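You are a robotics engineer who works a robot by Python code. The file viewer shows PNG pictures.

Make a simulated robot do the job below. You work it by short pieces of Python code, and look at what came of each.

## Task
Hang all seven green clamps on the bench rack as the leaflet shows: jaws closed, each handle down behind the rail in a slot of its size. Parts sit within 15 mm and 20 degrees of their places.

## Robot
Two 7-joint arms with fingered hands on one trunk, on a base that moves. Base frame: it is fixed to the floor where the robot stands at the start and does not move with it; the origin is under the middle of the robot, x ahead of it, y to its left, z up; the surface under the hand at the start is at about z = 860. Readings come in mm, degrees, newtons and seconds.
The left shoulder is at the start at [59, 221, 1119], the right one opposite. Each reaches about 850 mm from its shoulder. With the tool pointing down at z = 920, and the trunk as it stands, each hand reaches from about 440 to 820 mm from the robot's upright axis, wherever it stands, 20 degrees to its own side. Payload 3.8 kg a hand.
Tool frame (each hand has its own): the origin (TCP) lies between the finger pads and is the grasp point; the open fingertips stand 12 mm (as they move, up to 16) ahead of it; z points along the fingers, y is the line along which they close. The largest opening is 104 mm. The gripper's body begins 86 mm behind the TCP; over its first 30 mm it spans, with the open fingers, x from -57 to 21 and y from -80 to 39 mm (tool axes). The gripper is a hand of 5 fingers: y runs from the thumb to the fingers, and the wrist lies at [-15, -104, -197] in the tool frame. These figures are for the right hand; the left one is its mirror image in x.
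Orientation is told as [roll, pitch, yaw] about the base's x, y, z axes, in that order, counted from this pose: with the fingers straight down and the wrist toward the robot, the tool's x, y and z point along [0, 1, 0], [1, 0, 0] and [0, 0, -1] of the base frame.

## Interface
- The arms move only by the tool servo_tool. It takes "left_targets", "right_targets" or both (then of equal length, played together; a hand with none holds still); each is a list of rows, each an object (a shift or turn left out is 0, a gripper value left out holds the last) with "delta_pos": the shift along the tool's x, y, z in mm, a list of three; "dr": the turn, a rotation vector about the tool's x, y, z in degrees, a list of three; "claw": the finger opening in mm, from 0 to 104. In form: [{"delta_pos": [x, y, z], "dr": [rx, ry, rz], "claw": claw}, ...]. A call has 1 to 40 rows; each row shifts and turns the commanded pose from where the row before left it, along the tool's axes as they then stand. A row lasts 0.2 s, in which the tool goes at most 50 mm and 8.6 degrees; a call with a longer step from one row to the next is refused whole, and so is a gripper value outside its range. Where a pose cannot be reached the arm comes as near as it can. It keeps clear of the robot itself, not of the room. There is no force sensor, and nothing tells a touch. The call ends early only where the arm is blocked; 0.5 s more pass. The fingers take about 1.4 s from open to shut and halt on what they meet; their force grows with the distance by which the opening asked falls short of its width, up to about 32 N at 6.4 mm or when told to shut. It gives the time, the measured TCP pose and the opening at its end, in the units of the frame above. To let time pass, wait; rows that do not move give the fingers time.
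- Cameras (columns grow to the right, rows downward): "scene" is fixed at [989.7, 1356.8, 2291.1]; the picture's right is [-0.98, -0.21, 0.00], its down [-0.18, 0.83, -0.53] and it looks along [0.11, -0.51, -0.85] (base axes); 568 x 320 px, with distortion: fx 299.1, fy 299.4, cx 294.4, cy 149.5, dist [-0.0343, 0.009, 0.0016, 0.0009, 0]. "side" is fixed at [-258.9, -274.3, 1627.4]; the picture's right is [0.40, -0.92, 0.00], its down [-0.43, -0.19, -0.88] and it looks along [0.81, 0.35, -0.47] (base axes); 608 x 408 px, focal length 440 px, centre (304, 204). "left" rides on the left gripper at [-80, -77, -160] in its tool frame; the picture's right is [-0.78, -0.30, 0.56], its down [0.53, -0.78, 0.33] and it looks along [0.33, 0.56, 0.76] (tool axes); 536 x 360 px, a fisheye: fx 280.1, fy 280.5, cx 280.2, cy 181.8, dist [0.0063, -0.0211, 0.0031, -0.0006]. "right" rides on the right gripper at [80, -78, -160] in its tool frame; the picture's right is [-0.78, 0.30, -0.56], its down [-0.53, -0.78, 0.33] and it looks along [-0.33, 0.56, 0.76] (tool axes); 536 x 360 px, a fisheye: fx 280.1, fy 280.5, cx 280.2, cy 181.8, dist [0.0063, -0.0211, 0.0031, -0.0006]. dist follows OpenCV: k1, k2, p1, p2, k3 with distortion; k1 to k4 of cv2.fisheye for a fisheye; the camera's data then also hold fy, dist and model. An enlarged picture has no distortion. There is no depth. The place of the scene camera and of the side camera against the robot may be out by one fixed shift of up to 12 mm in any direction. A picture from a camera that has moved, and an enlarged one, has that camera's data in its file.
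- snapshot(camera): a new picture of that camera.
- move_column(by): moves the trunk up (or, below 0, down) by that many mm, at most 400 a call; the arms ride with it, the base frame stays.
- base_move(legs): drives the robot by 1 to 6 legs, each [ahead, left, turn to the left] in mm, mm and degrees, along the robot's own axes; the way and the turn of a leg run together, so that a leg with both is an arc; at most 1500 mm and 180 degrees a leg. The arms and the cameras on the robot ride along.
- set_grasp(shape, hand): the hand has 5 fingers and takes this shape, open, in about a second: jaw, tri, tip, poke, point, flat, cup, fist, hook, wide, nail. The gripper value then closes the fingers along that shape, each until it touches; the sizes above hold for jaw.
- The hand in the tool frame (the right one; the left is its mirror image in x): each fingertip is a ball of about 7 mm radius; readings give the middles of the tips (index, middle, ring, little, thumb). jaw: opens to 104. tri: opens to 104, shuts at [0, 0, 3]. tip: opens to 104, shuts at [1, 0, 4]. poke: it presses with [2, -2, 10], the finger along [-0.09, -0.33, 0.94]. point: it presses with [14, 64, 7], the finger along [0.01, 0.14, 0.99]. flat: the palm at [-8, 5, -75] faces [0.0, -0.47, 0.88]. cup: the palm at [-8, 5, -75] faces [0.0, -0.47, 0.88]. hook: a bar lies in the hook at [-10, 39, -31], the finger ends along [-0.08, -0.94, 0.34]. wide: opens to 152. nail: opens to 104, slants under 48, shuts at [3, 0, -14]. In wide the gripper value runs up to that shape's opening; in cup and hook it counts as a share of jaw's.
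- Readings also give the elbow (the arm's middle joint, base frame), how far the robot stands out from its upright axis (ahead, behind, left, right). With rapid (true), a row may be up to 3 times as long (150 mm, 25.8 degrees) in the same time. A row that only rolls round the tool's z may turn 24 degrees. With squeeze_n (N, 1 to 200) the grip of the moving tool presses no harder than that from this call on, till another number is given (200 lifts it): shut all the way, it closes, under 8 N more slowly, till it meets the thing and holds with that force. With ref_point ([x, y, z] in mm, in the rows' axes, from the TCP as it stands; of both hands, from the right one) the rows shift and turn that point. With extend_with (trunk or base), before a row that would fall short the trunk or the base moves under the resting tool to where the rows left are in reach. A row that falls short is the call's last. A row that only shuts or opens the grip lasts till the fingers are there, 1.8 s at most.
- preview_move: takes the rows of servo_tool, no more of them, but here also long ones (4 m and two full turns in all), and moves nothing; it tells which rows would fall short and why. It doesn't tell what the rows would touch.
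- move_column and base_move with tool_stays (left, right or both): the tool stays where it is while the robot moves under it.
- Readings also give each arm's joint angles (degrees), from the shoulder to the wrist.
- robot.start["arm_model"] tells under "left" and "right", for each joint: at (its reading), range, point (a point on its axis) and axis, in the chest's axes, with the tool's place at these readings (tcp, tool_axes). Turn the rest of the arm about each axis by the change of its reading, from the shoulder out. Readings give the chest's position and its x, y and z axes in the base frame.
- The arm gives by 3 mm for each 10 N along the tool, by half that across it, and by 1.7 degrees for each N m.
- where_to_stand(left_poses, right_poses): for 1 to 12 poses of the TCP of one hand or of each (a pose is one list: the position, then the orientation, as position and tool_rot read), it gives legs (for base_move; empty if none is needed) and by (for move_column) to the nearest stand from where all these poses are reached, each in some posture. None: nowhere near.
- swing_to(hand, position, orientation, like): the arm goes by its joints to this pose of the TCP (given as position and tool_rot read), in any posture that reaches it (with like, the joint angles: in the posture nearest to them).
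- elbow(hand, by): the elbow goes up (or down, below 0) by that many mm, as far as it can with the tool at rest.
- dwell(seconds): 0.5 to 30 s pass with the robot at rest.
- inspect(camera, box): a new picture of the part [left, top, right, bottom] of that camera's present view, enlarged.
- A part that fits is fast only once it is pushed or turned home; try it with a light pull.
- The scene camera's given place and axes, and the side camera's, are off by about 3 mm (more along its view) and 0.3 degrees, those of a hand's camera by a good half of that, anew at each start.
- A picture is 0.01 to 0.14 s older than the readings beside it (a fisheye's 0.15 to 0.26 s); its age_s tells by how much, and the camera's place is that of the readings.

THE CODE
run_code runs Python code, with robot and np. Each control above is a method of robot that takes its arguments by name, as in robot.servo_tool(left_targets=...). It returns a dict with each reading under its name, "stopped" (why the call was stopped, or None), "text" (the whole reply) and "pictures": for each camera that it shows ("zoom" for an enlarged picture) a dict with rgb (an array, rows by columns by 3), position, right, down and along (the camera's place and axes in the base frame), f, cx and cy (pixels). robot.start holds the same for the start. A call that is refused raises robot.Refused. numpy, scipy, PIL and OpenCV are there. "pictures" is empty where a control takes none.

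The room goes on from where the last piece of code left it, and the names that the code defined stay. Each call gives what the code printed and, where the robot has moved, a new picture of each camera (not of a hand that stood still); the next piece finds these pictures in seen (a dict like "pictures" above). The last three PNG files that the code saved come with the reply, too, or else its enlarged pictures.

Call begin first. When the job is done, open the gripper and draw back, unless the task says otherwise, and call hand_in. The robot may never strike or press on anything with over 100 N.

Request:
begin()

```text
The code runs in /workdir/runs/start0.
t: 0.0
left_position: [562.5, -37.9, 1098.4]
left_tool_rot: [-0.1, 0.0, 0.0]
left_finger_gap: 103.6
left_shape: jaw
left_fingertips: [[-6.3, 58.0, 2.8], [10.3, 58.6, 3.9], [28.6, 59.7, 1.1], [43.0, 56.8, -18.8], [-0.3, -58.8, 1.6]]
left_joint angles: [85.5, -2.8, -40.1, 84.3, 24.3, -115.0, 45.4]
left_elbow: [346.7, 185.8, 1069.2]
right_position: [419.9, -423.3, 1118.5]
right_tool_rot: [0.0, 0.0, 0.0]
right_finger_gap: 103.7
right_shape: jaw
right_fingertips: [[5.9, 58.0, 2.7], [-10.4, 58.5, 4.6], [-28.1, 58.7, 0.0], [-42.9, 57.5, -18.4], [-0.2, -58.7, 2.6]]
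right_joint angles: [43.6, 64.1, 19.6, 113.9, 71.0, -113.7, 14.6]
right_elbow: [147.3, -489.0, 1034.5]
trunk travel left (down, up): [-200.0, 256.0]
robot x, y, heading: [1.7, -1.7, 0.3]
stands out: [639.0, 387.0, 333.0, 559.0]
chest position: [20.9, 0.1, 1125.7]
chest axes: [[0.9851, 0.0, -0.1722], [0.0, 1.0, 0.0001], [0.1722, -0.0001, 0.9851]]
at 0 s; pictures: scene, right, left, side
```

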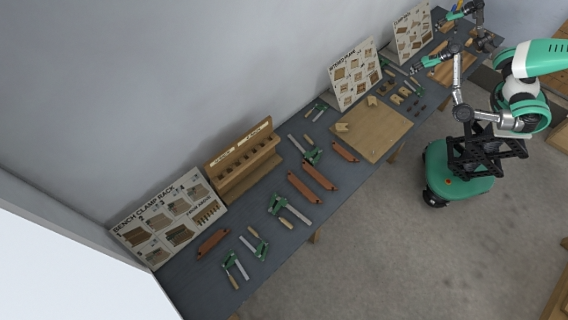

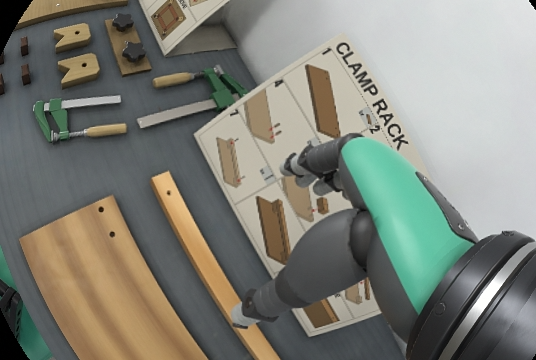

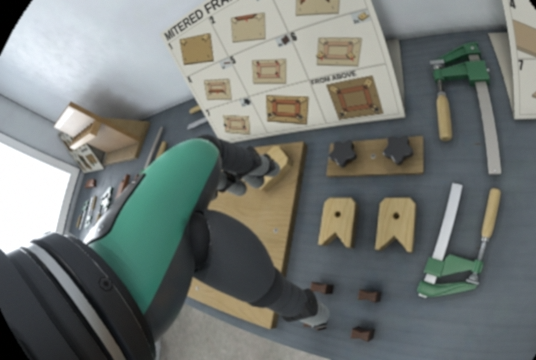

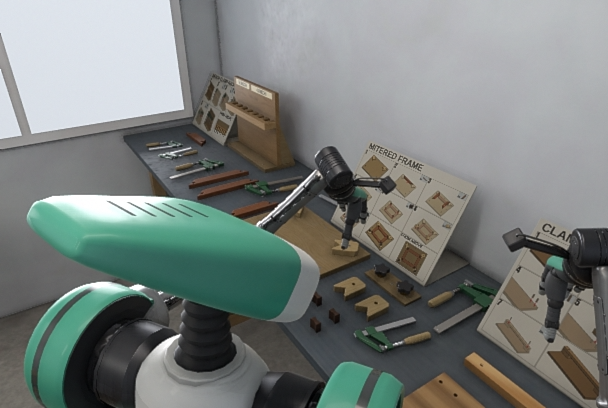

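```python
from PIL import Image
import os
def save(p,name,scale=1):
    im=Image.fromarray(np.asarray(p['rgb']).astype(np.uint8))
    if scale!=1: im=im.resize((int(im.width*scale),int(im.height*scale)),Image.LANCZOS)
    im.save(name)
r=robot.inspect(camera='scene',box=[100,160,240,280]); print(r['text']); z1=r['pictures']['zoom']; print({k:v for k,v in z1.items() if k!='rgb'}, z1['rgb'].shape)
r=robot.inspect(camera='scene',box=[190,105,300,215]); z2=r['pictures']['zoom']
r=robot.inspect(camera='scene',box=[180,90,380,300]); z3=r['pictures']['zoom']
print(robot.start.keys()); print(robot.start['arm_model'])
for k,p in robot.start['pictures'].items(): print(k,{a:b for a,b in p.items() if a!='rgb'})
```

```text
2.61 times; it has an f, cx and cy of its own
{'position': array([ 989.7, 1356.8, 2291.1]), 'right': array([-0.9767, -0.2146,  0.    ]), 'down': array([-0.1824,  0.8301, -0.527 ]), 'along': array([ 0.1131, -0.5147, -0.8499]), 'f': 782.0, 'cx': 614.1, 'cy': -27.3, 'age_s': 0.111} (319, 568, 3)
dict_keys(['stopped', 'text', 't', 'left_position', 'left_tool_rot', 'left_finger_gap', 'left_shape', 'left_fingertips', 'left_joint angles', 'left_elbow', 'right_position', 'right_tool_rot', 'right_finger_gap', 'right_shape', 'right_fingertips', 'right_joint angles', 'right_elbow', 'trunk travel left (down, up)', 'robot x, y, heading', 'stands out', 'chest position', 'chest axes', 'pictures', 'arm_model'])
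{'left': {'at': [85.53, -2.76, -40.12, 84.28, 24.32, -114.96, 45.38], 'range': [[-66.0, 170.0], [-23.0, 147.0], [-147.0, 147.0], [2.0, 144.0], [-164.0, 164.0], [-115.0, 115.0], [-172.0, 172.0]], 'point': [[39.7, 152.2, 0.2], [39.7, 221.2, 0.2], [126.9, 217.0, -6.6], [331.3, 188.1, 0.2], [373.9, 120.9, 74.7], [402.3, -23.0, 242.7], [442.5, -23.0, 205.1]], 'axis': [[0.0, -1.0, 0.0001], [0.0777, 0.0001, 0.997], [-0.9958, 0.0482, 0.0776], [-0.0868, -0.7639, -0.6395], [-0.1275, 0.6452, -0.7533], [-0.486, -0.7027, -0.5196], [-0.73, -0.0004, 0.6834]], 'slides': [False, False, False, False, False, False, False], 'tcp': [539.1, -37.9, 66.3], 'tool_axes': [[-0.0006, 1.0, -0.0001], [0.9851, 0.0007, 0.1718], [0.1718, 0.0, -0.9851]]}, 'right': {'at': [43.55, 64.09, 19.64, 113.89, 70.96, -113.72, 14.55], 'range': [[-66.0, 170.0], [-23.0, 147.0], [-147.0, 147.0], [2.0, 144.0], [-164.0, 164.0], [-115.0, 115.0], [-172.0, 172.0]], 'point': [[39.7, -151.9, 0.2], [39.6, -221.0, 0.2], [66.0, -299.8, -27.5], [141.6, -488.0, -66.5], [188.1, -489.9, 32.1], [257.6, -438.6, 237.7], [297.8, -438.6, 200.2]], 'axis': [[0.0, -1.0, 0.0001], [-0.7245, -0.0001, -0.6892], [0.3011, -0.8995, -0.3165], [-0.8274, -0.4115, 0.3822], [0.3115, 0.23, 0.922], [0.1718, -0.9679, 0.1834], [0.7303, 0.0002, -0.6832]], 'slides': [False, False, False, False, False, False, False], 'tcp': [394.4, -423.6, 61.4], 'tool_axes': [[-0.0002, 1.0, 0.0001], [0.9851, 0.0001, 0.1721], [0.1721, 0.0001, -0.9851]]}}
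scene {'position': array([ 989.7, 1356.8, 2291.1]), 'right': array([-0.9767, -0.2146,  0.    ]), 'down': array([-0.1824,  0.8301, -0.527 ]), 'along': array([ 0.1131, -0.5147, -0.8499]), 'f': 299.1, 'cx': 294.4, 'cy': 149.5, 'fy': 299.4, 'dist': array([-0.0343,  0.009 ,  0.0016,  0.0009,  0.    ]), 'model': 'radial', 'age_s': 0.111}
right {'position': array([ 342. , -343.6, 1277.9]), 'right': array([ 0.2968, -0.7762,  0.5563]), 'down': array([-0.7774, -0.5347, -0.3315]), 'along': array([ 0.5547, -0.3342, -0.7621]), 'f': 280.1, 'cx': 280.2, 'cy': 181.8, 'fy': 280.5, 'dist': array([ 0.0063, -0.0211,  0.0031, -0.0006]), 'model': 'fisheye', 'age_s': 0.2}
left {'position': array([ 486.4, -118. , 1259.1]), 'right': array([-0.2965, -0.7763, -0.5563]), 'down': array([-0.7778,  0.5343, -0.3309]), 'along': array([ 0.5541,  0.3346, -0.7622]), 'f': 280.1, 'cx': 280.2, 'cy': 181.8, 'fy': 280.5, 'dist': array([ 0.0063, -0.0211,  0.0031, -0.0006]), 'model': 'fisheye', 'age_s': 0.215}
side {'position': array([-258.9, -274.3, 1627.4]), 'right': array([ 0.4014, -0.9159,  0.    ]), 'down': array([-0.4307, -0.1887, -0.8825]), 'along': array([ 0.8083,  0.3542, -0.4702]), 'f': 439.8, 'cx': 304.0, 'cy': 204.0, 'age_s': 0.129}
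at 0 s; pictures: 002_zoom.png, 003_zoom.png, 004_zoom.png
```

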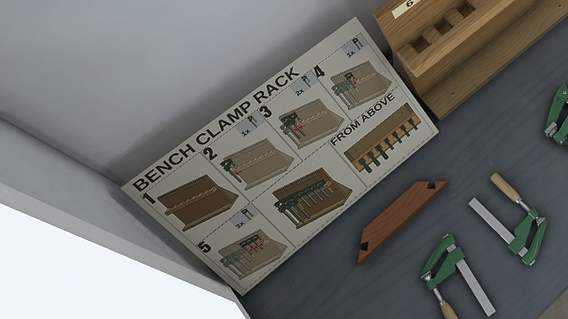

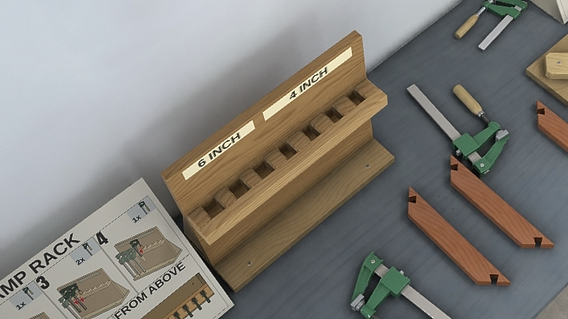

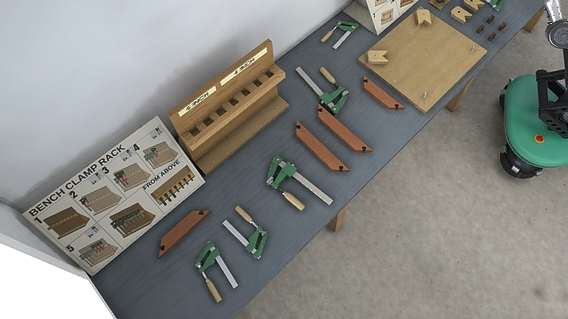

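```python
for i,b in enumerate([[135,185,205,235],[165,180,235,230],[115,215,185,270]]):
    r=robot.inspect(camera='scene',box=b); print(r['text']); save(r['pictures']['zoom'],f'z{i}.png',2)
```

```text
6.30 times; it has an f, cx and cy of its own
6.33 times; it has an f, cx and cy of its own
5.67 times; it has an f, cx and cy of its own
at 0 s; pictures: z0.png, z1.png, z2.png
```

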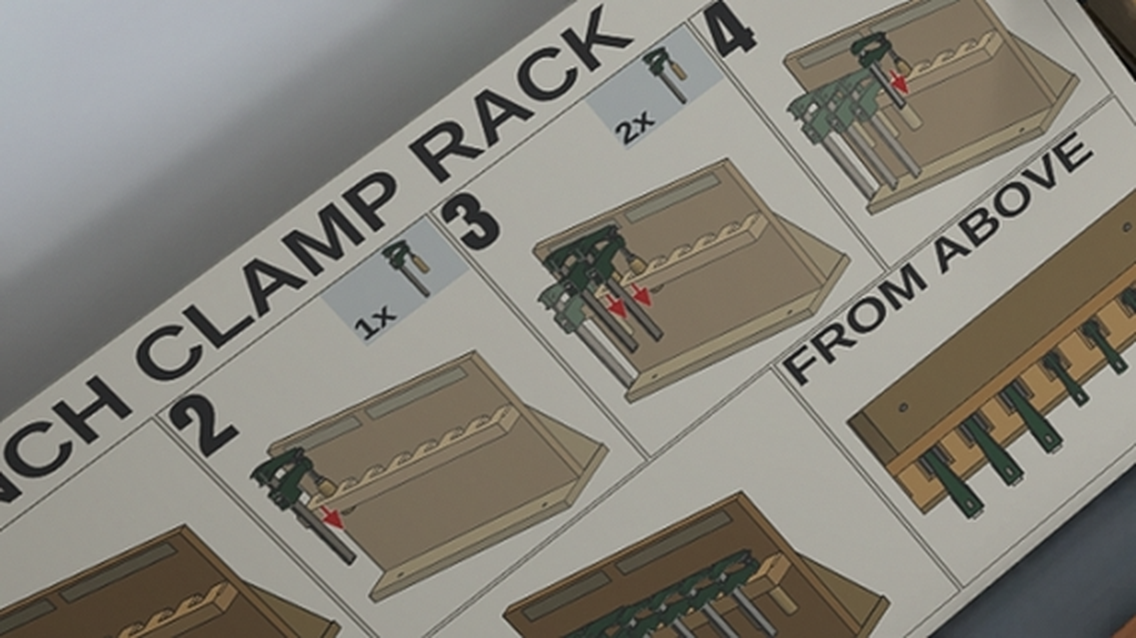

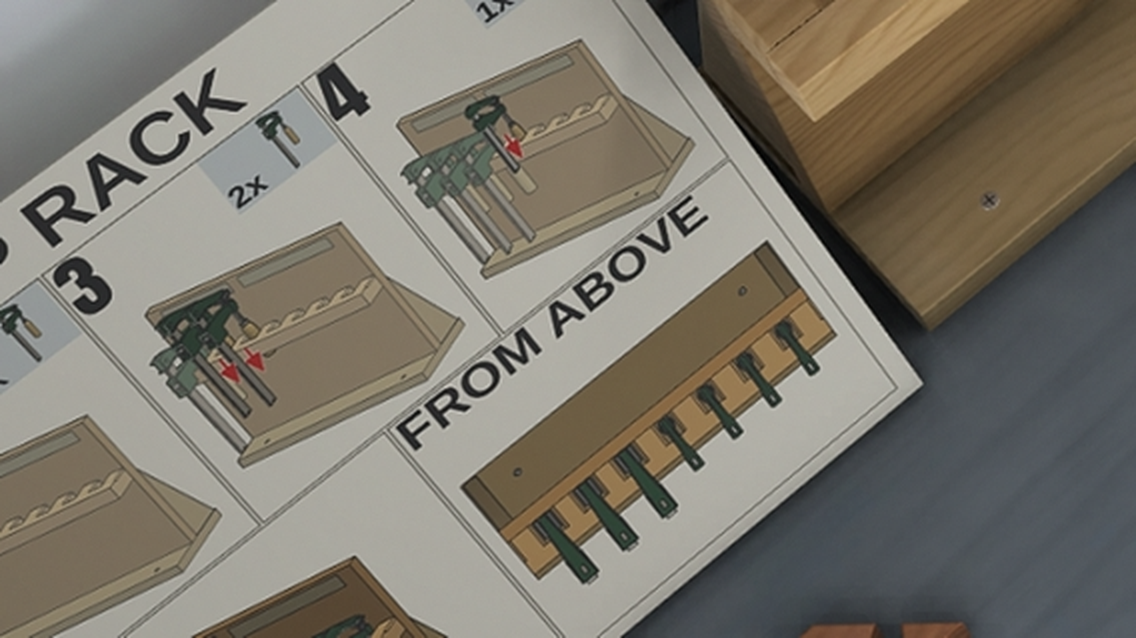

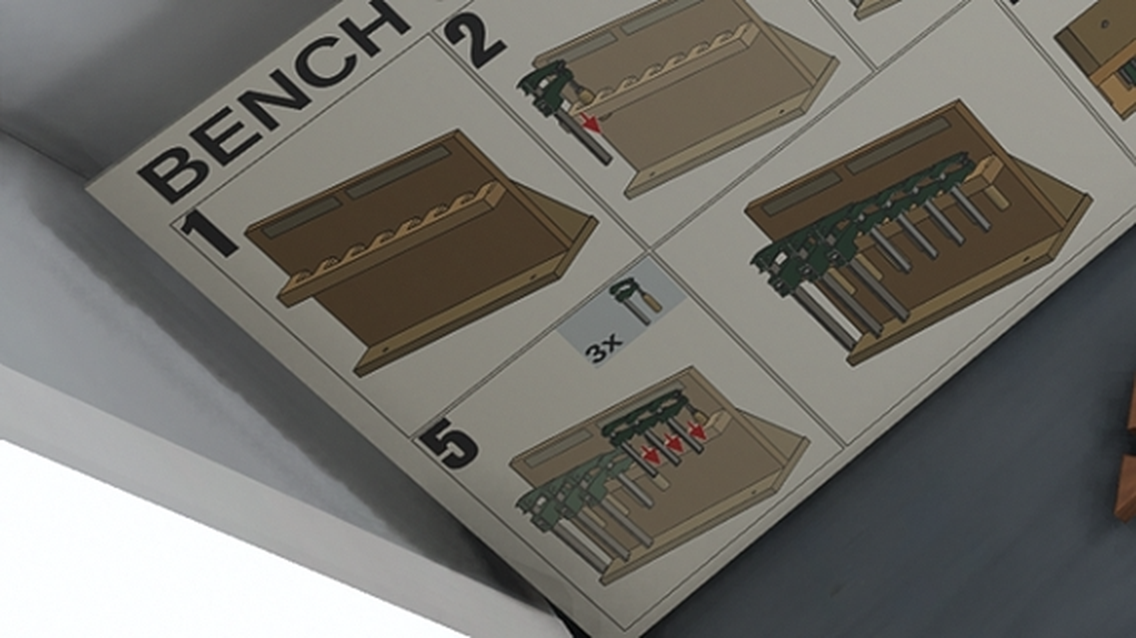

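```python
Z={}
for i,b in enumerate([[205,220,285,295],[255,185,325,235],[275,128,335,175]]):
    r=robot.inspect(camera='scene',box=b); print(r['text']); Z[i]=r['pictures']['zoom']; save(r['pictures']['zoom'],f'z{i}.png',2)
```

```text
4.19 times; it has an f, cx and cy of its own
6.37 times; it has an f, cx and cy of its own
6.78 times; it has an f, cx and cy of its own
at 0 s; pictures: z0.png, z1.png, z2.png
```

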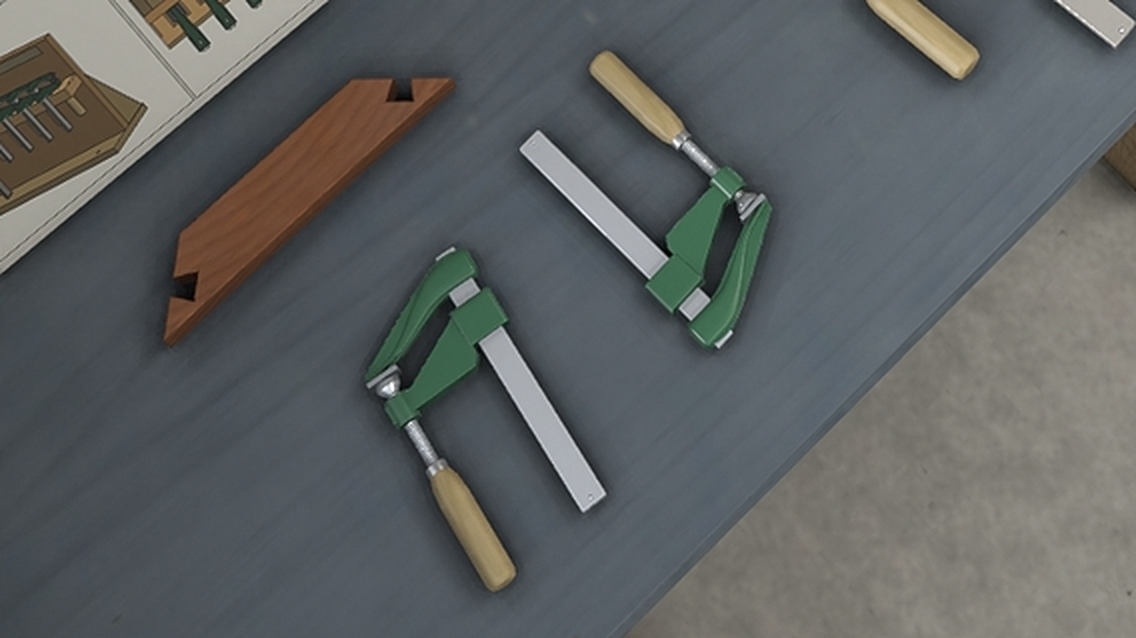

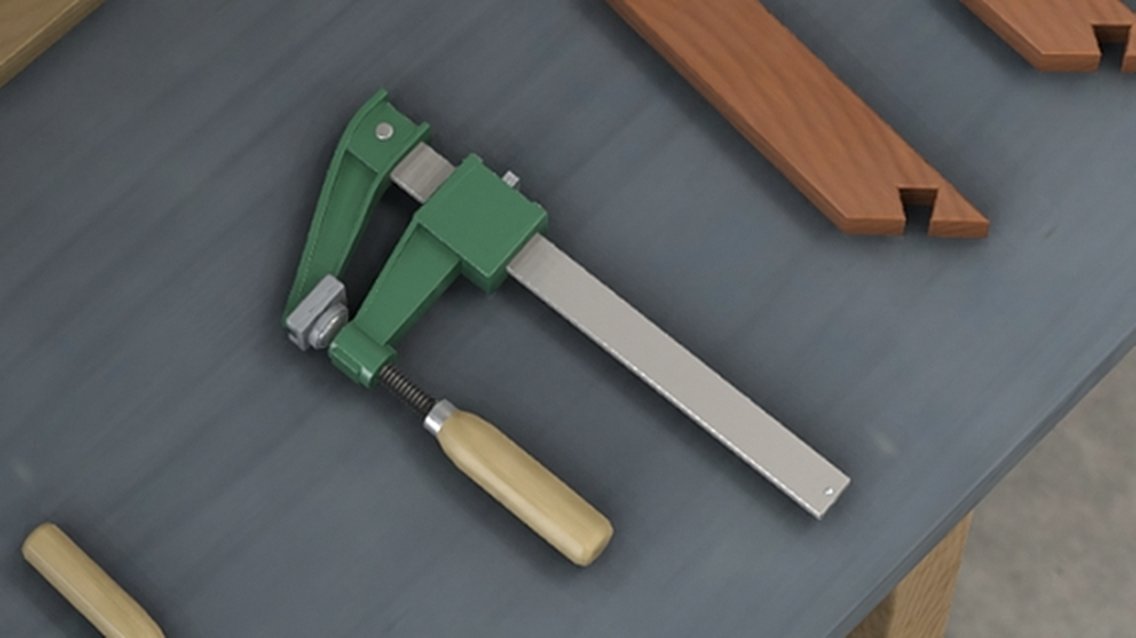

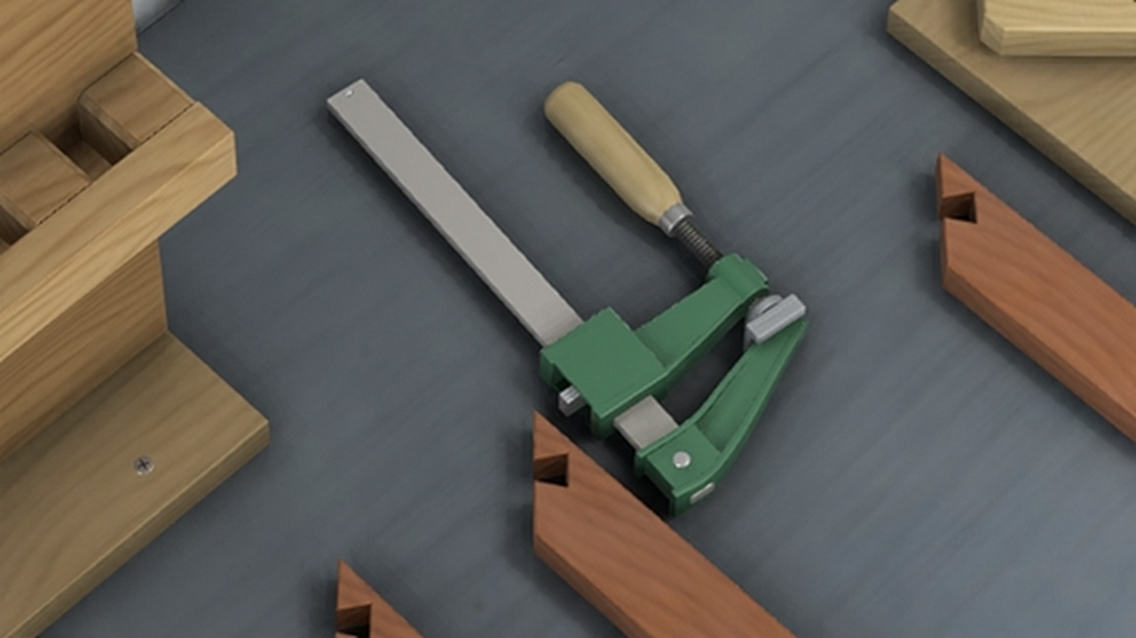

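```python
for i,(c,b) in enumerate([('scene',[290,92,345,130]),('left',[400,30,520,190]),('left',[400,170,520,310])]):
    r=robot.inspect(camera=c,box=b); print(r['text']); Z[i+3]=r['pictures']['zoom']; save(r['pictures']['zoom'],f'z{i}.png',2)
```

```text
8.37 times; it has an f, cx and cy of its own
2.03 times; it has an f, cx and cy of its own
2.22 times; it has an f, cx and cy of its own
at 0 s; pictures: z0.png, z1.png, z2.png
```

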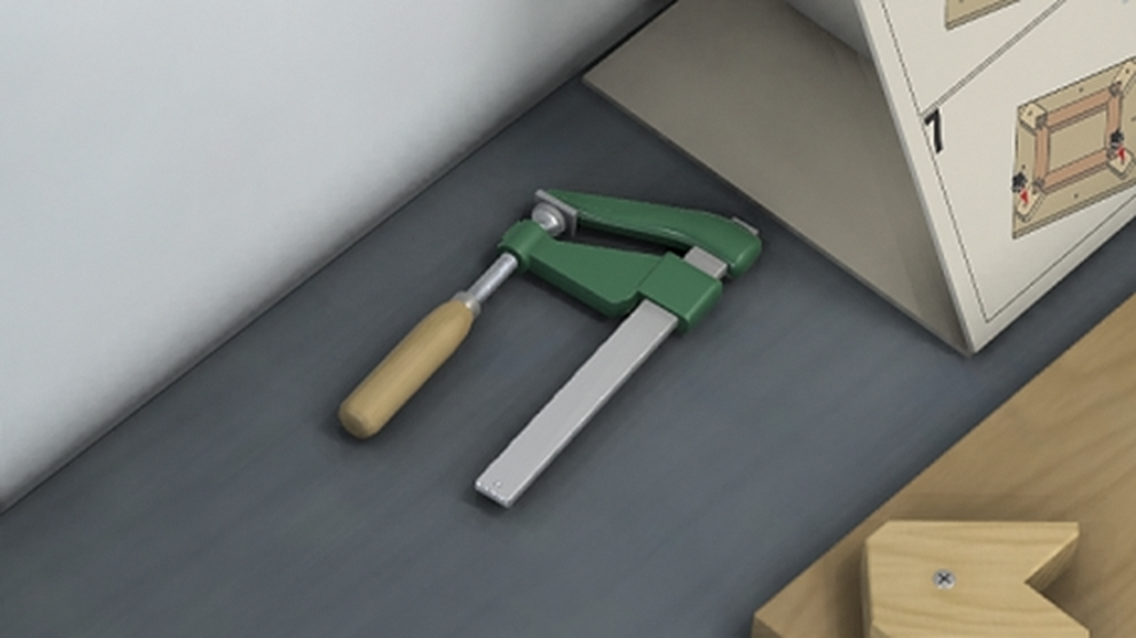

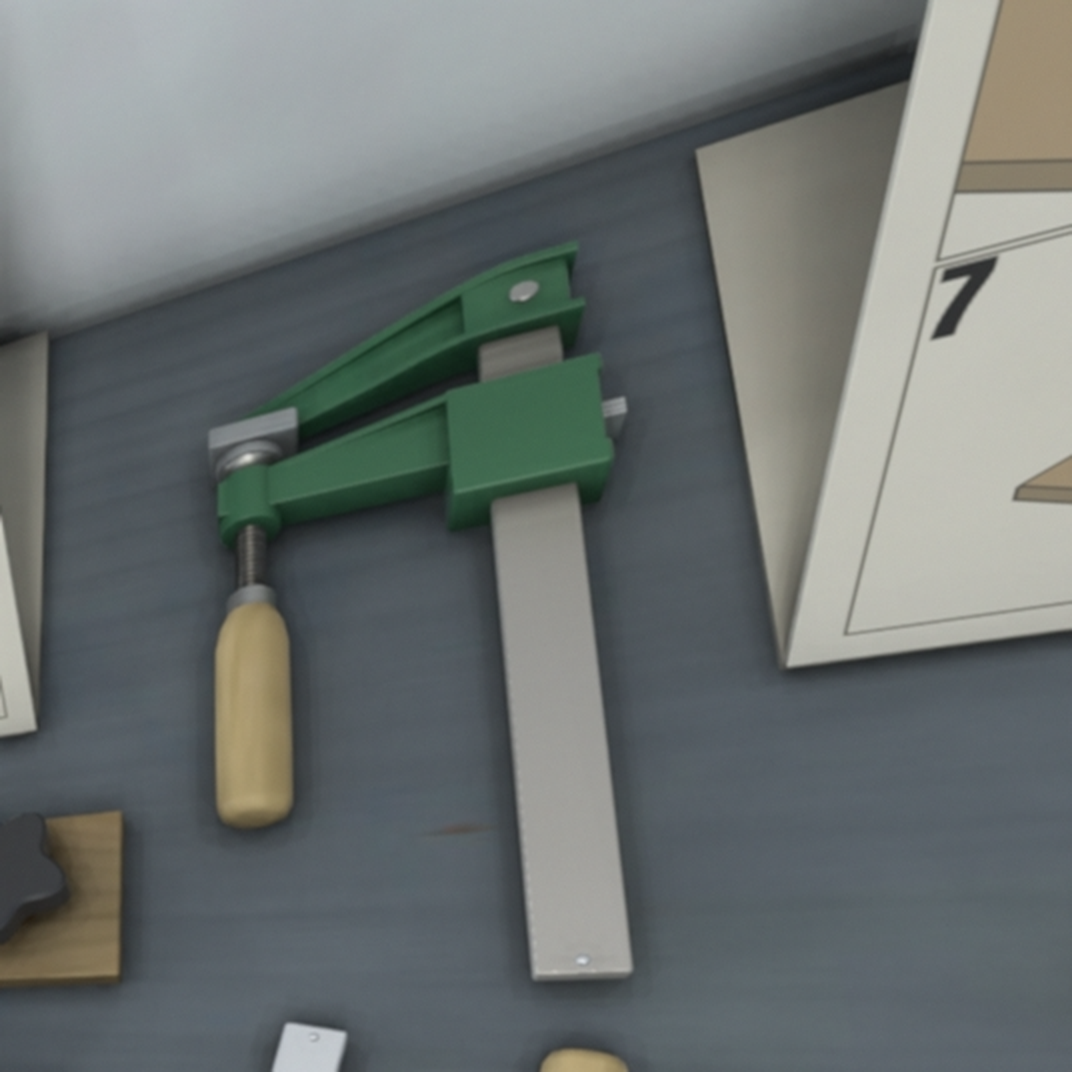

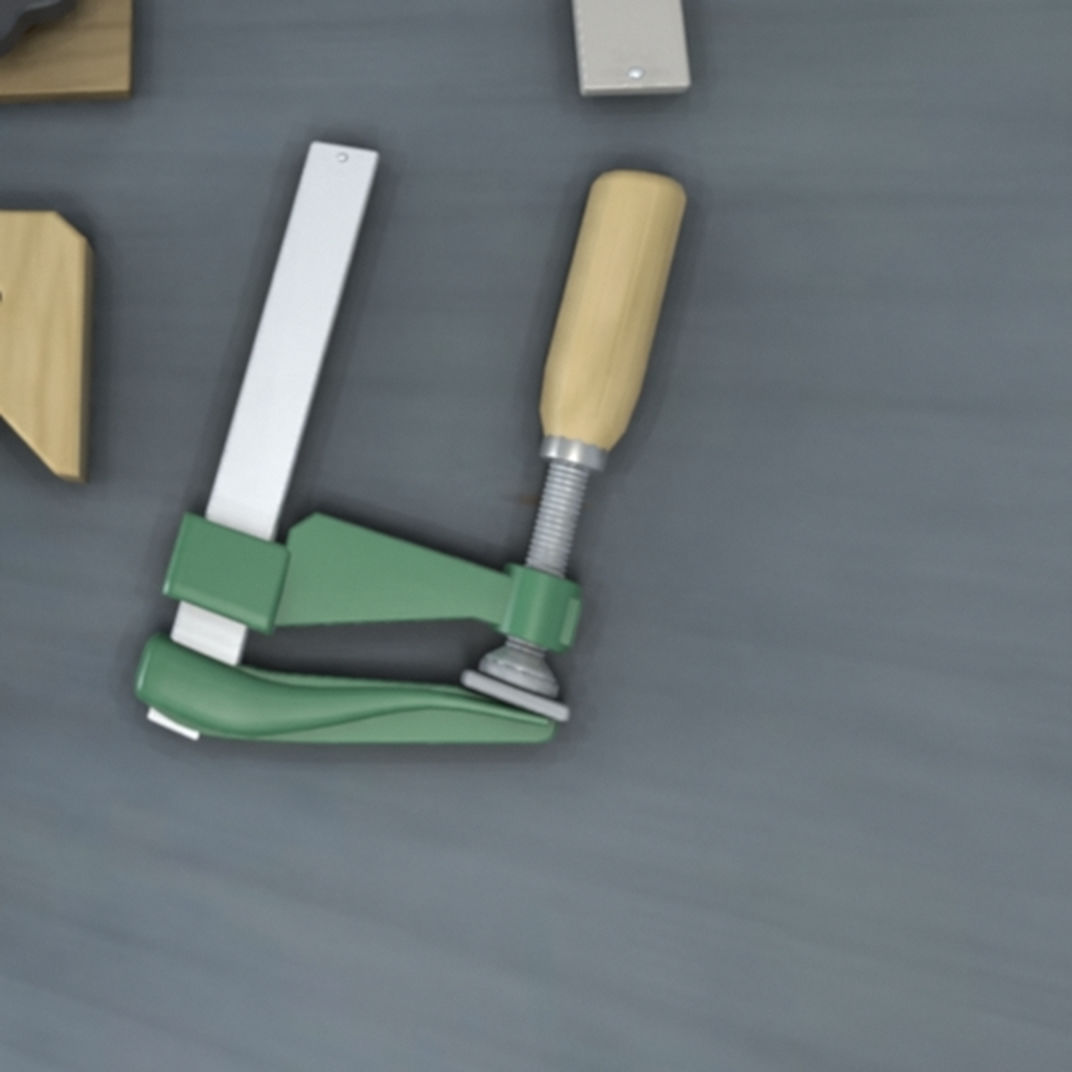

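```python
import cv2
from scipy.spatial.transform import Rotation as Rot
def ray(p,u,v):
    f=p['f']; fy=p.get('fy',f); K=np.array([[f,0,p['cx']],[0,fy,p['cy']],[0,0,1.]])
    m=p.get('model')
    pt=np.array([[[u,v]]],float)
    if m=='fisheye': x,y=cv2.fisheye.undistortPoints(pt,K,np.array(p['dist'],float))[0,0]
    elif m=='radial': x,y=cv2.undistortPoints(pt,K,np.array(p['dist'],float))[0,0]
    else: x,y=(u-p['cx'])/f,(v-p['cy'])/fy
    d=np.array(p['along'])+x*np.array(p['right'])+y*np.array(p['down'])
    return np.array(p['position'],float),d/np.linalg.norm(d)
def onz(p,u,v,z,s=1):
    if s!=1: u=(u+.5)/s-.5; v=(v+.5)/s-.5
    o,d=ray(p,u,v); return o+d*(z-o[2])/d[2]
def onplane(p,u,v,P0,n,s=1):
    if s!=1: u=(u+.5)/s-.5; v=(v+.5)/s-.5
    o,d=ray(p,u,v); n=np.array(n,float); return o+d*np.dot(np.array(P0)-o,n)/np.dot(d,n)
def tri(*obs):
    A=np.zeros((3,3));b=np.zeros(3);rs=[]
    for ob in obs:
        p,u,v=ob[:3]; s=ob[3] if len(ob)>3 else 1
        u=(u+.5)/s-.5; v=(v+.5)/s-.5
        o,d=ray(p,u,v); M=np.eye(3)-np.outer(d,d); A+=M;b+=M@o; rs.append((o,M))
    X=np.linalg.solve(A,b); return X,[round(float(np.linalg.norm(M@(X-o))),1) for o,M in rs]
def proj(p,X):
    X=np.atleast_2d(np.array(X,float))-np.array(p['position'])
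    c=np.stack([X@np.array(p['right']),X@np.array(p['down']),X@np.array(p['along'])],1)
    f=p['f']; fy=p.get('fy',f); K=np.array([[f,0,p['cx']],[0,fy,p['cy']],[0,0,1.]]); m=p.get('model')
    if m=='fisheye': return cv2.fisheye.projectPoints(c[:,None,:],np.zeros(3),np.zeros(3),K,np.array(p['dist'],float))[0][:,0]
    if m=='radial': return cv2.projectPoints(c,np.zeros(3),np.zeros(3),K,np.array(p['dist'],float))[0][:,0]
    return np.stack([f*c[:,0]/c[:,2]+p['cx'],fy*c[:,1]/c[:,2]+p['cy']],1)
np.set_printoptions(precision=1,suppress=True)
def zoom(c,b,name,s=2):
    p=robot.inspect(camera=c,box=[int(round(x)) for x in b])['pictures']['zoom']; save(p,name,s); return p
RA=zoom('scene',[195,112,290,208],'z0.png')
RB=zoom('side',[205,70,305,175],'z1.png')
RC=zoom('side',[130,120,310,225],'z2.png')
```

```text
at 0 s; pictures: z0.png, z1.png, z2.png
```

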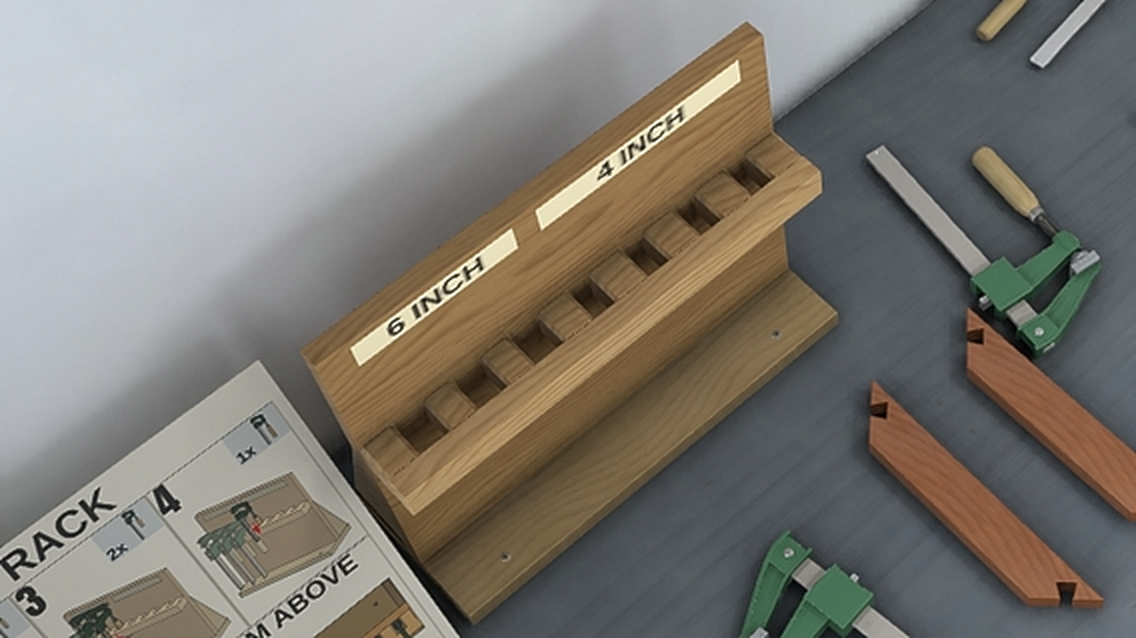

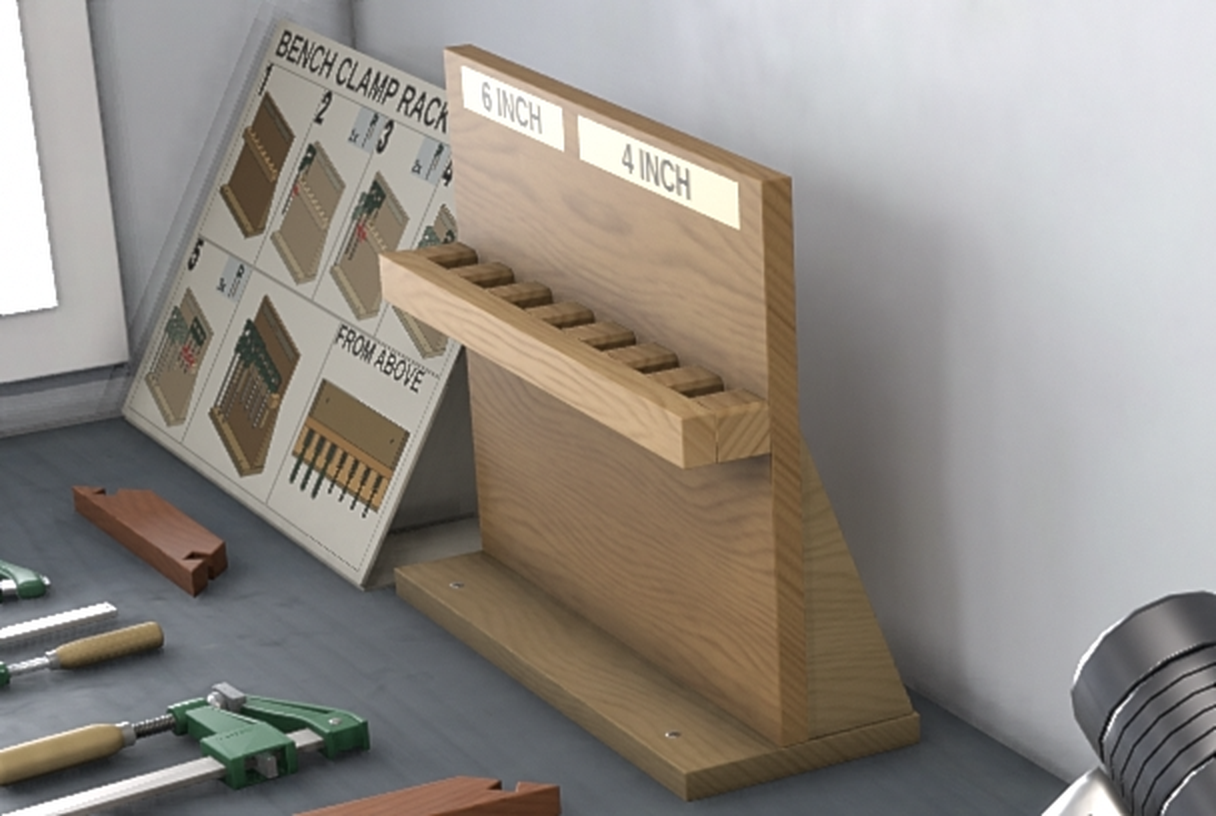

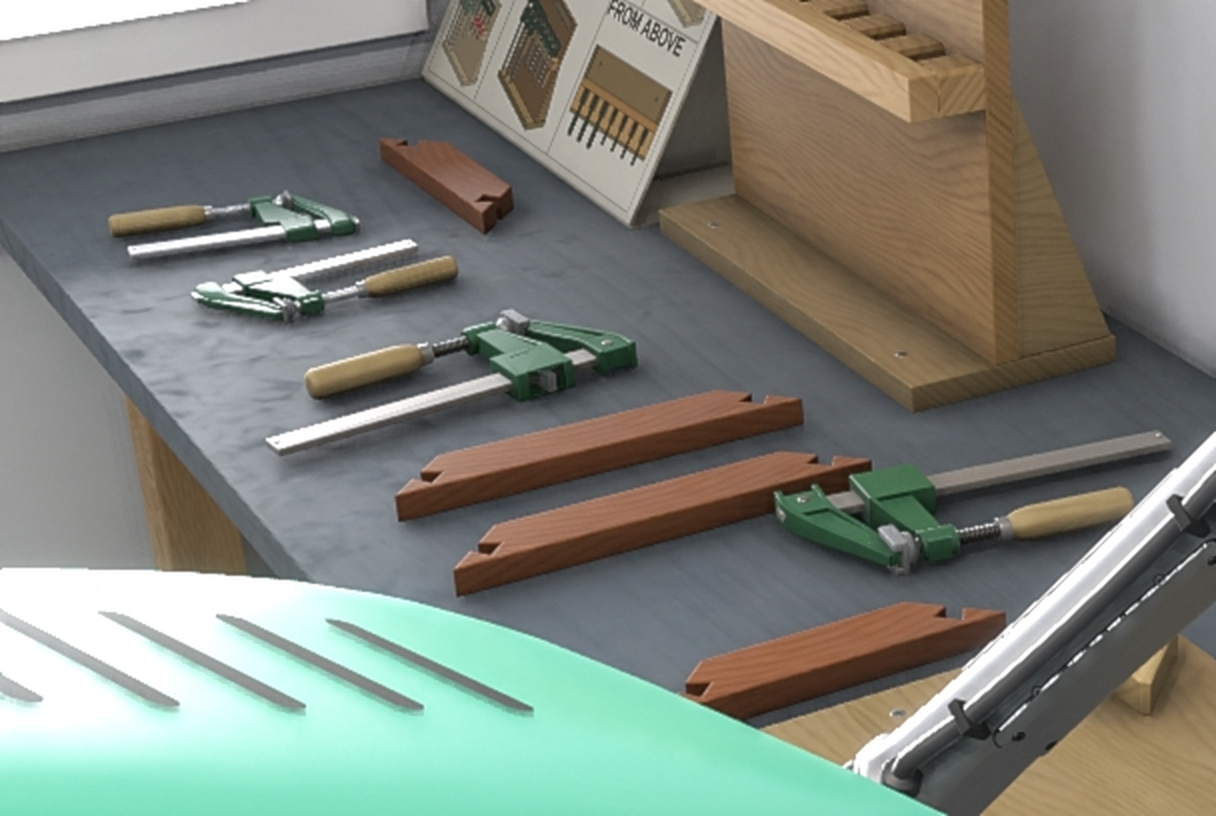

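```python
pairs={'rail top front R':((821,172),(682,419)),'rail top front L':((412,503),(380,254)),'rail bot front R':((822,192),(685,467)),
'back top front R':((763,36),(762,182)),'back top front L':((313,365),(445,48)),'screwL':((505,556),(457,585)),'screwR':((776,334),(673,734)),
'base front top R':((838,314),(687,774)),'base front bot R':((838,324),(689,799)),'rail top back R':((773,132),(768,400)),
'lab4 TR':((740,60),(738,182)),'lab4 BR':((741,82),(739,229)),'lab6 TL':((350,347),(461,65)),'lab6 BL':((360,366),(464,107))}
for k,(a,b) in pairs.items(): print(k,*tri((RA,*a,2),(RB,*b,2)))
print('bar hole B',tri((Z[1],828,491,2),(RC,277,441,2)))
print('bar hole C',tri((Z[2],349,93,2),(RC,1158,436,2)))
print('rivet B',tri((Z[1],384,131,2),(RC,605,341,2)))
print('rivet C',tri((Z[2],682,460,2),(RC,802,500,2)))
print('bar hole s1',tri((Z[0],590,497,2),(RC,135,250,2)))
print('bar hole s2',tri((Z[0],534,143,2),(RC,408,244,2)))
S=robot.start['pictures']['scene']
for n,uv in {'edge1':(183,319),'edgeF':(228,319),'edgeF2':(315,231),'edgeF3':(395,155),'back1':(160,268),'back2':(274,129),'back3':(318,97)}.items(): print(n,onz(S,*uv,860))
print(onz(Z[0],612,636,860,2),onz(Z[0],1135,110,860,2))
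```

```text
rail top front R [1238.3  562.2 1077.1] [8.1, 8.1]
rail top front L [1444.1  879.3 1077.2] [10.4, 10.4]
rail bot front R [1238.8  562.4 1050.9] [8.5, 8.5]
back top front R [1282.1  533.6 1192. ] [7.7, 7.7]
back top front L [1492.7  850.2 1192.7] [6.8, 6.8]
screwL [1429.9  832.1  881.1] [8.4, 8.4]
screwR [1276.   598.1  880.7] [8.4, 8.4]
base front top R [1231.9  566.9  878.9] [9.6, 9.6]
base front bot R [1232.5  567.3  863.5] [10.1, 10.1]
rail top back R [1282.1  534.8 1077.7] [8.3, 8.3]
lab4 TR [1293.8  553.8 1187.2] [8.0, 8.0]
lab4 BR [1294.8  554.8 1162.7] [8.0, 8.0]
lab6 TL [1476.9  830.2 1187.5] [7.0, 7.0]
lab6 BL [1476.5  830.3 1163.1] [7.3, 7.3]
bar hole B (array([1018.5,  887.9,  875.7]), [8.1, 8.1])
bar hole C (array([1236.2,  400.4,  875.1]), [8.6, 8.6])
rivet B (array([1218.2,  783.5,  881.3]), [8.0, 8.0])
rivet C (array([1065.6,  549.4,  879.5]), [8.2, 8.2])
bar hole s1 (array([1244. , 1192.5,  873. ]), [8.4, 8.4])
bar hole s2 (array([1329.2, 1021.8,  873.2]), [8.2, 8.2])
edge1 [1458.9 1408.8  860. ]
edgeF [1273.5 1366.5  860. ]
edgeF2 [984.1 920.  860. ]
edgeF3 [624.  404.5 860. ]
back1 [1643.2 1241.5  860. ]
back2 [1327.8  377.4  860. ]
back3 [1118.2   76.5  860. ]
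[1209.1 1257.9  860. ] [996.1 932.9 860. ]
at 0 s; pictures: none, as the robot has not moved
```

```python
import time
B1=zoom('scene',[370,110,530,220],'z0.png')
B2=zoom('scene',[390,0,568,150],'z1.png')
B3=zoom('scene',[200,150,420,320],'z2.png')
```

```text
at 0 s; pictures: z0.png, z1.png, z2.png
```

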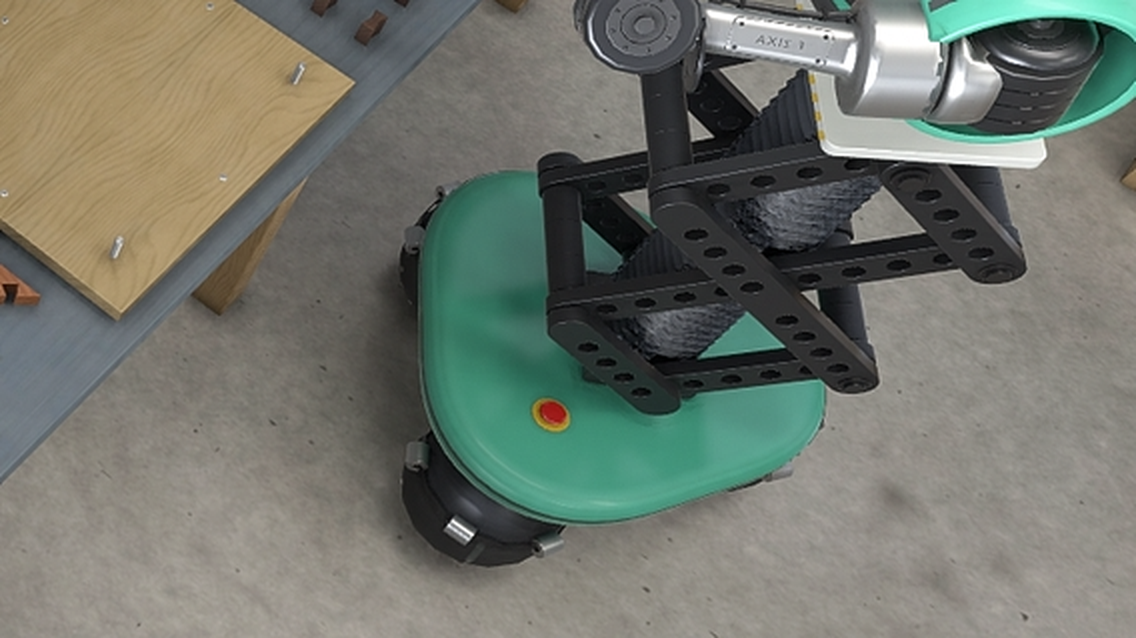

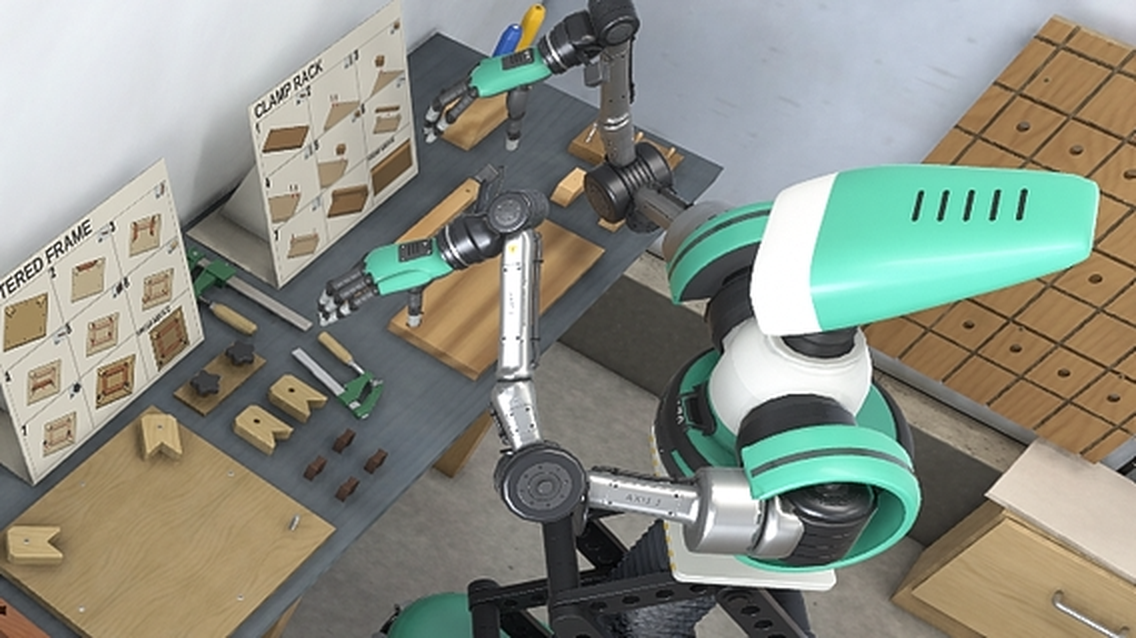

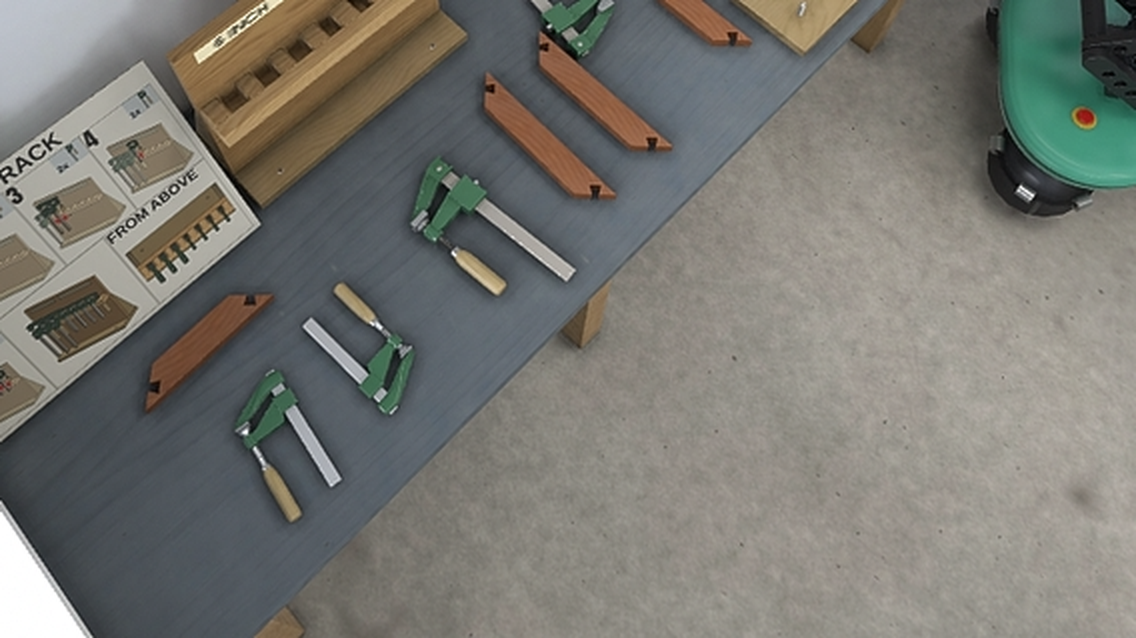

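```python
TH=np.radians(-33.1)
U=np.array([np.cos(TH),np.sin(TH),0]);V=np.array([-np.sin(TH),np.cos(TH),0]);ZZ=np.array([0,0,1.])
RB_=np.stack([U,V,ZZ],1)
def b(X): return np.array(X)@RB_
def w(*x): return RB_@np.array(x if len(x)==3 else x[0],float)
print('legs',b(onz(B1,220,314,0,2)),b(onz(B3,583,347,0,2)),b(onz(B3,303,632,0,2)),b(onz(B2,455,478,0,2)))
for uv,z in [((402,490),80),((480,566),50),((400,270),80),((420,350),300),((580,525),280),((826,410),280)]: X=onz(B1,*uv,z,2); print('base',X,np.hypot(*X[:2]))
for uv,z in [((548,310),0),((655,185),0)]: pass
print('edge',b(onz(Z[0],612,636,860,2)),b(onz(Z[0],1135,110,860,2)),b(onz(B1,0,470,860,2)),b(onz(B1,470,0,860,2)),b(onz(B2,722,167,860,2)),b(onz(B2,438,33,860,2)))
print('window',b(onz(B3,0,500,860,2)),b(onz(B3,90,636,860,2)))
print('behind',b(onz(B2,893,600,0,2)),b(onz(S,540,320,0)),b(onz(S,567,265,0)))
for k,(a,c) in pairs.items(): print(k,b(tri((RA,*a,2),(RB,*c,2))[0]), b(onz(RA,*a,tri((RA,*a,2),(RB,*c,2))[0][2],2)))
cl={'s1':(Z[0],(446,252),(595,505),(504,586),(384,380)),'s2':(Z[0],(724,340),(529,139),(598,57),(752,205)),'B':(Z[1],(366,112),(835,497),(600,555),(315,312)),
'C':(Z[2],(703,492),(344,89),(556,90),(775,317)),'s3':(Z[3],(746,225),(492,495),(352,428),(556,208)),'A':(Z[4],(515,258),(582,972),(255,825),(253,428)),'s4':(Z[5],(172,726),(345,147),(640,172),(515,697))}
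for k,(p,h,e,hd,pad) in cl.items():
    H,E,HD,PD=[onz(p,*q,873,2) for q in (h,e,hd,pad)]
    a=(H-E)/np.linalg.norm(H-E); t=np.cross(ZZ,a)
    print(k,'head',b(H),'end',b(E),'L',round(np.linalg.norm(H-E)),'dir',round(np.degrees(np.arctan2(a@V,a@U))),'handle end t,a',round((HD-H)@t),round((HD-H)@a),'pad',round((PD-H)@t),round((PD-H)@a))
```

```text
legs [401.9 182.1   0. ] [ 403.4 1159.     0. ] [ 408.5 1882.3    0. ] [ 392.9 -671.1    0. ]
base [194.3 212.2  80. ] 287.74972443911827
base [ 79.3 289.1  50. ] 299.7915125819035
base [ 194.9 -151.8   80. ] 247.03015221613634
base [249.  117.9 300. ] 275.4835545223642
base [ 48.8 316.3 280. ] 320.0099186609307
base [-273.6   82.5  280. ] 285.7532254845427
edge [ 326. 1714.  860.] [ 325.  1325.5  860. ] [ 328.1 1018.8  860. ] [324.8 233.5 860. ] [ 319.8 -759.5  860. ] [ 890.4 -754.6  860. ]
window [ 646.1 1975.4  860. ] [ 452.2 1977.5  860. ]
behind [ -473.2 -1057.4     0. ] [-1030.7   444.9     0. ] [-1029.2   -56.1     0. ]
rail top front R [ 730.3 1147.2 1077.1] [ 721.5 1151.  1077.1]
rail top front L [ 729.5 1525.3 1077.2] [ 718.2 1528.2 1077.2]
rail bot front R [ 730.6 1147.6 1050.9] [ 721.4 1151.5 1050.9]
back top front R [ 782.6 1147.1 1192. ] [ 773.9 1151.3 1192. ]
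back top front L [ 786.2 1527.3 1192.7] [ 778.4 1529.5 1192.7]
screwL [ 743.5 1477.9  881.1] [ 734.5 1480.2  881.1]
screwR [ 742.3 1197.9  880.7] [ 733.2 1201.1  880.7]
base front top R [ 722.4 1147.6  878.9] [ 712.2 1151.4  878.9]
base front bot R [ 722.8 1148.3  863.5] [ 712.1 1152.2  863.5]
rail top back R [ 782.  1148.2 1077.7] [ 772.8 1152.2 1077.7]
lab4 TR [ 781.5 1170.5 1187.2] [ 772.5 1174.7 1187.2]
lab4 BR [ 781.7 1171.8 1162.7] [ 772.7 1176.  1162.7]
lab6 TL [ 783.9 1502.1 1187.5] [ 775.9 1504.3 1187.5]
lab6 BL [ 783.4 1501.9 1163.1] [ 775.1 1504.2 1163.1]
s1 head [ 534.4 1655.8  873. ] end [ 377.6 1680.1  873. ] L 159 dir -9 handle end t,a 58 -165 pad 60 -39
s2 head [ 392.4 1577.3  873. ] end [ 550.8 1584.   873. ] L 159 dir -178 handle end t,a 58 -165 pad 60 -41
B head [ 598.4 1321.4  873. ] end [ 357.3 1300.8  873. ] L 242 dir 5 handle end t,a 75 -189 pad 75 -42
C head [ 570.5 1047.1  873. ] end [ 811.6 1013.8  873. ] L 243 dir 172 handle end t,a 72 -189 pad 75 -46
s3 head [797.6 688.8 873. ] end [777.5 845.  873. ] L 157 dir -83 handle end t,a 57 -164 pad 60 -37
A head [866.4 104.  873. ] end [618.2 105.7 873. ] L 248 dir 0 handle end t,a 71 -196 pad 71 -41
s4 head [452.2 201.1 873. ] end [603.7 162.6 873. ] L 156 dir 166 handle end t,a 56 -163 pad 58 -37
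at 0 s; pictures: none, as the robot has not moved
```

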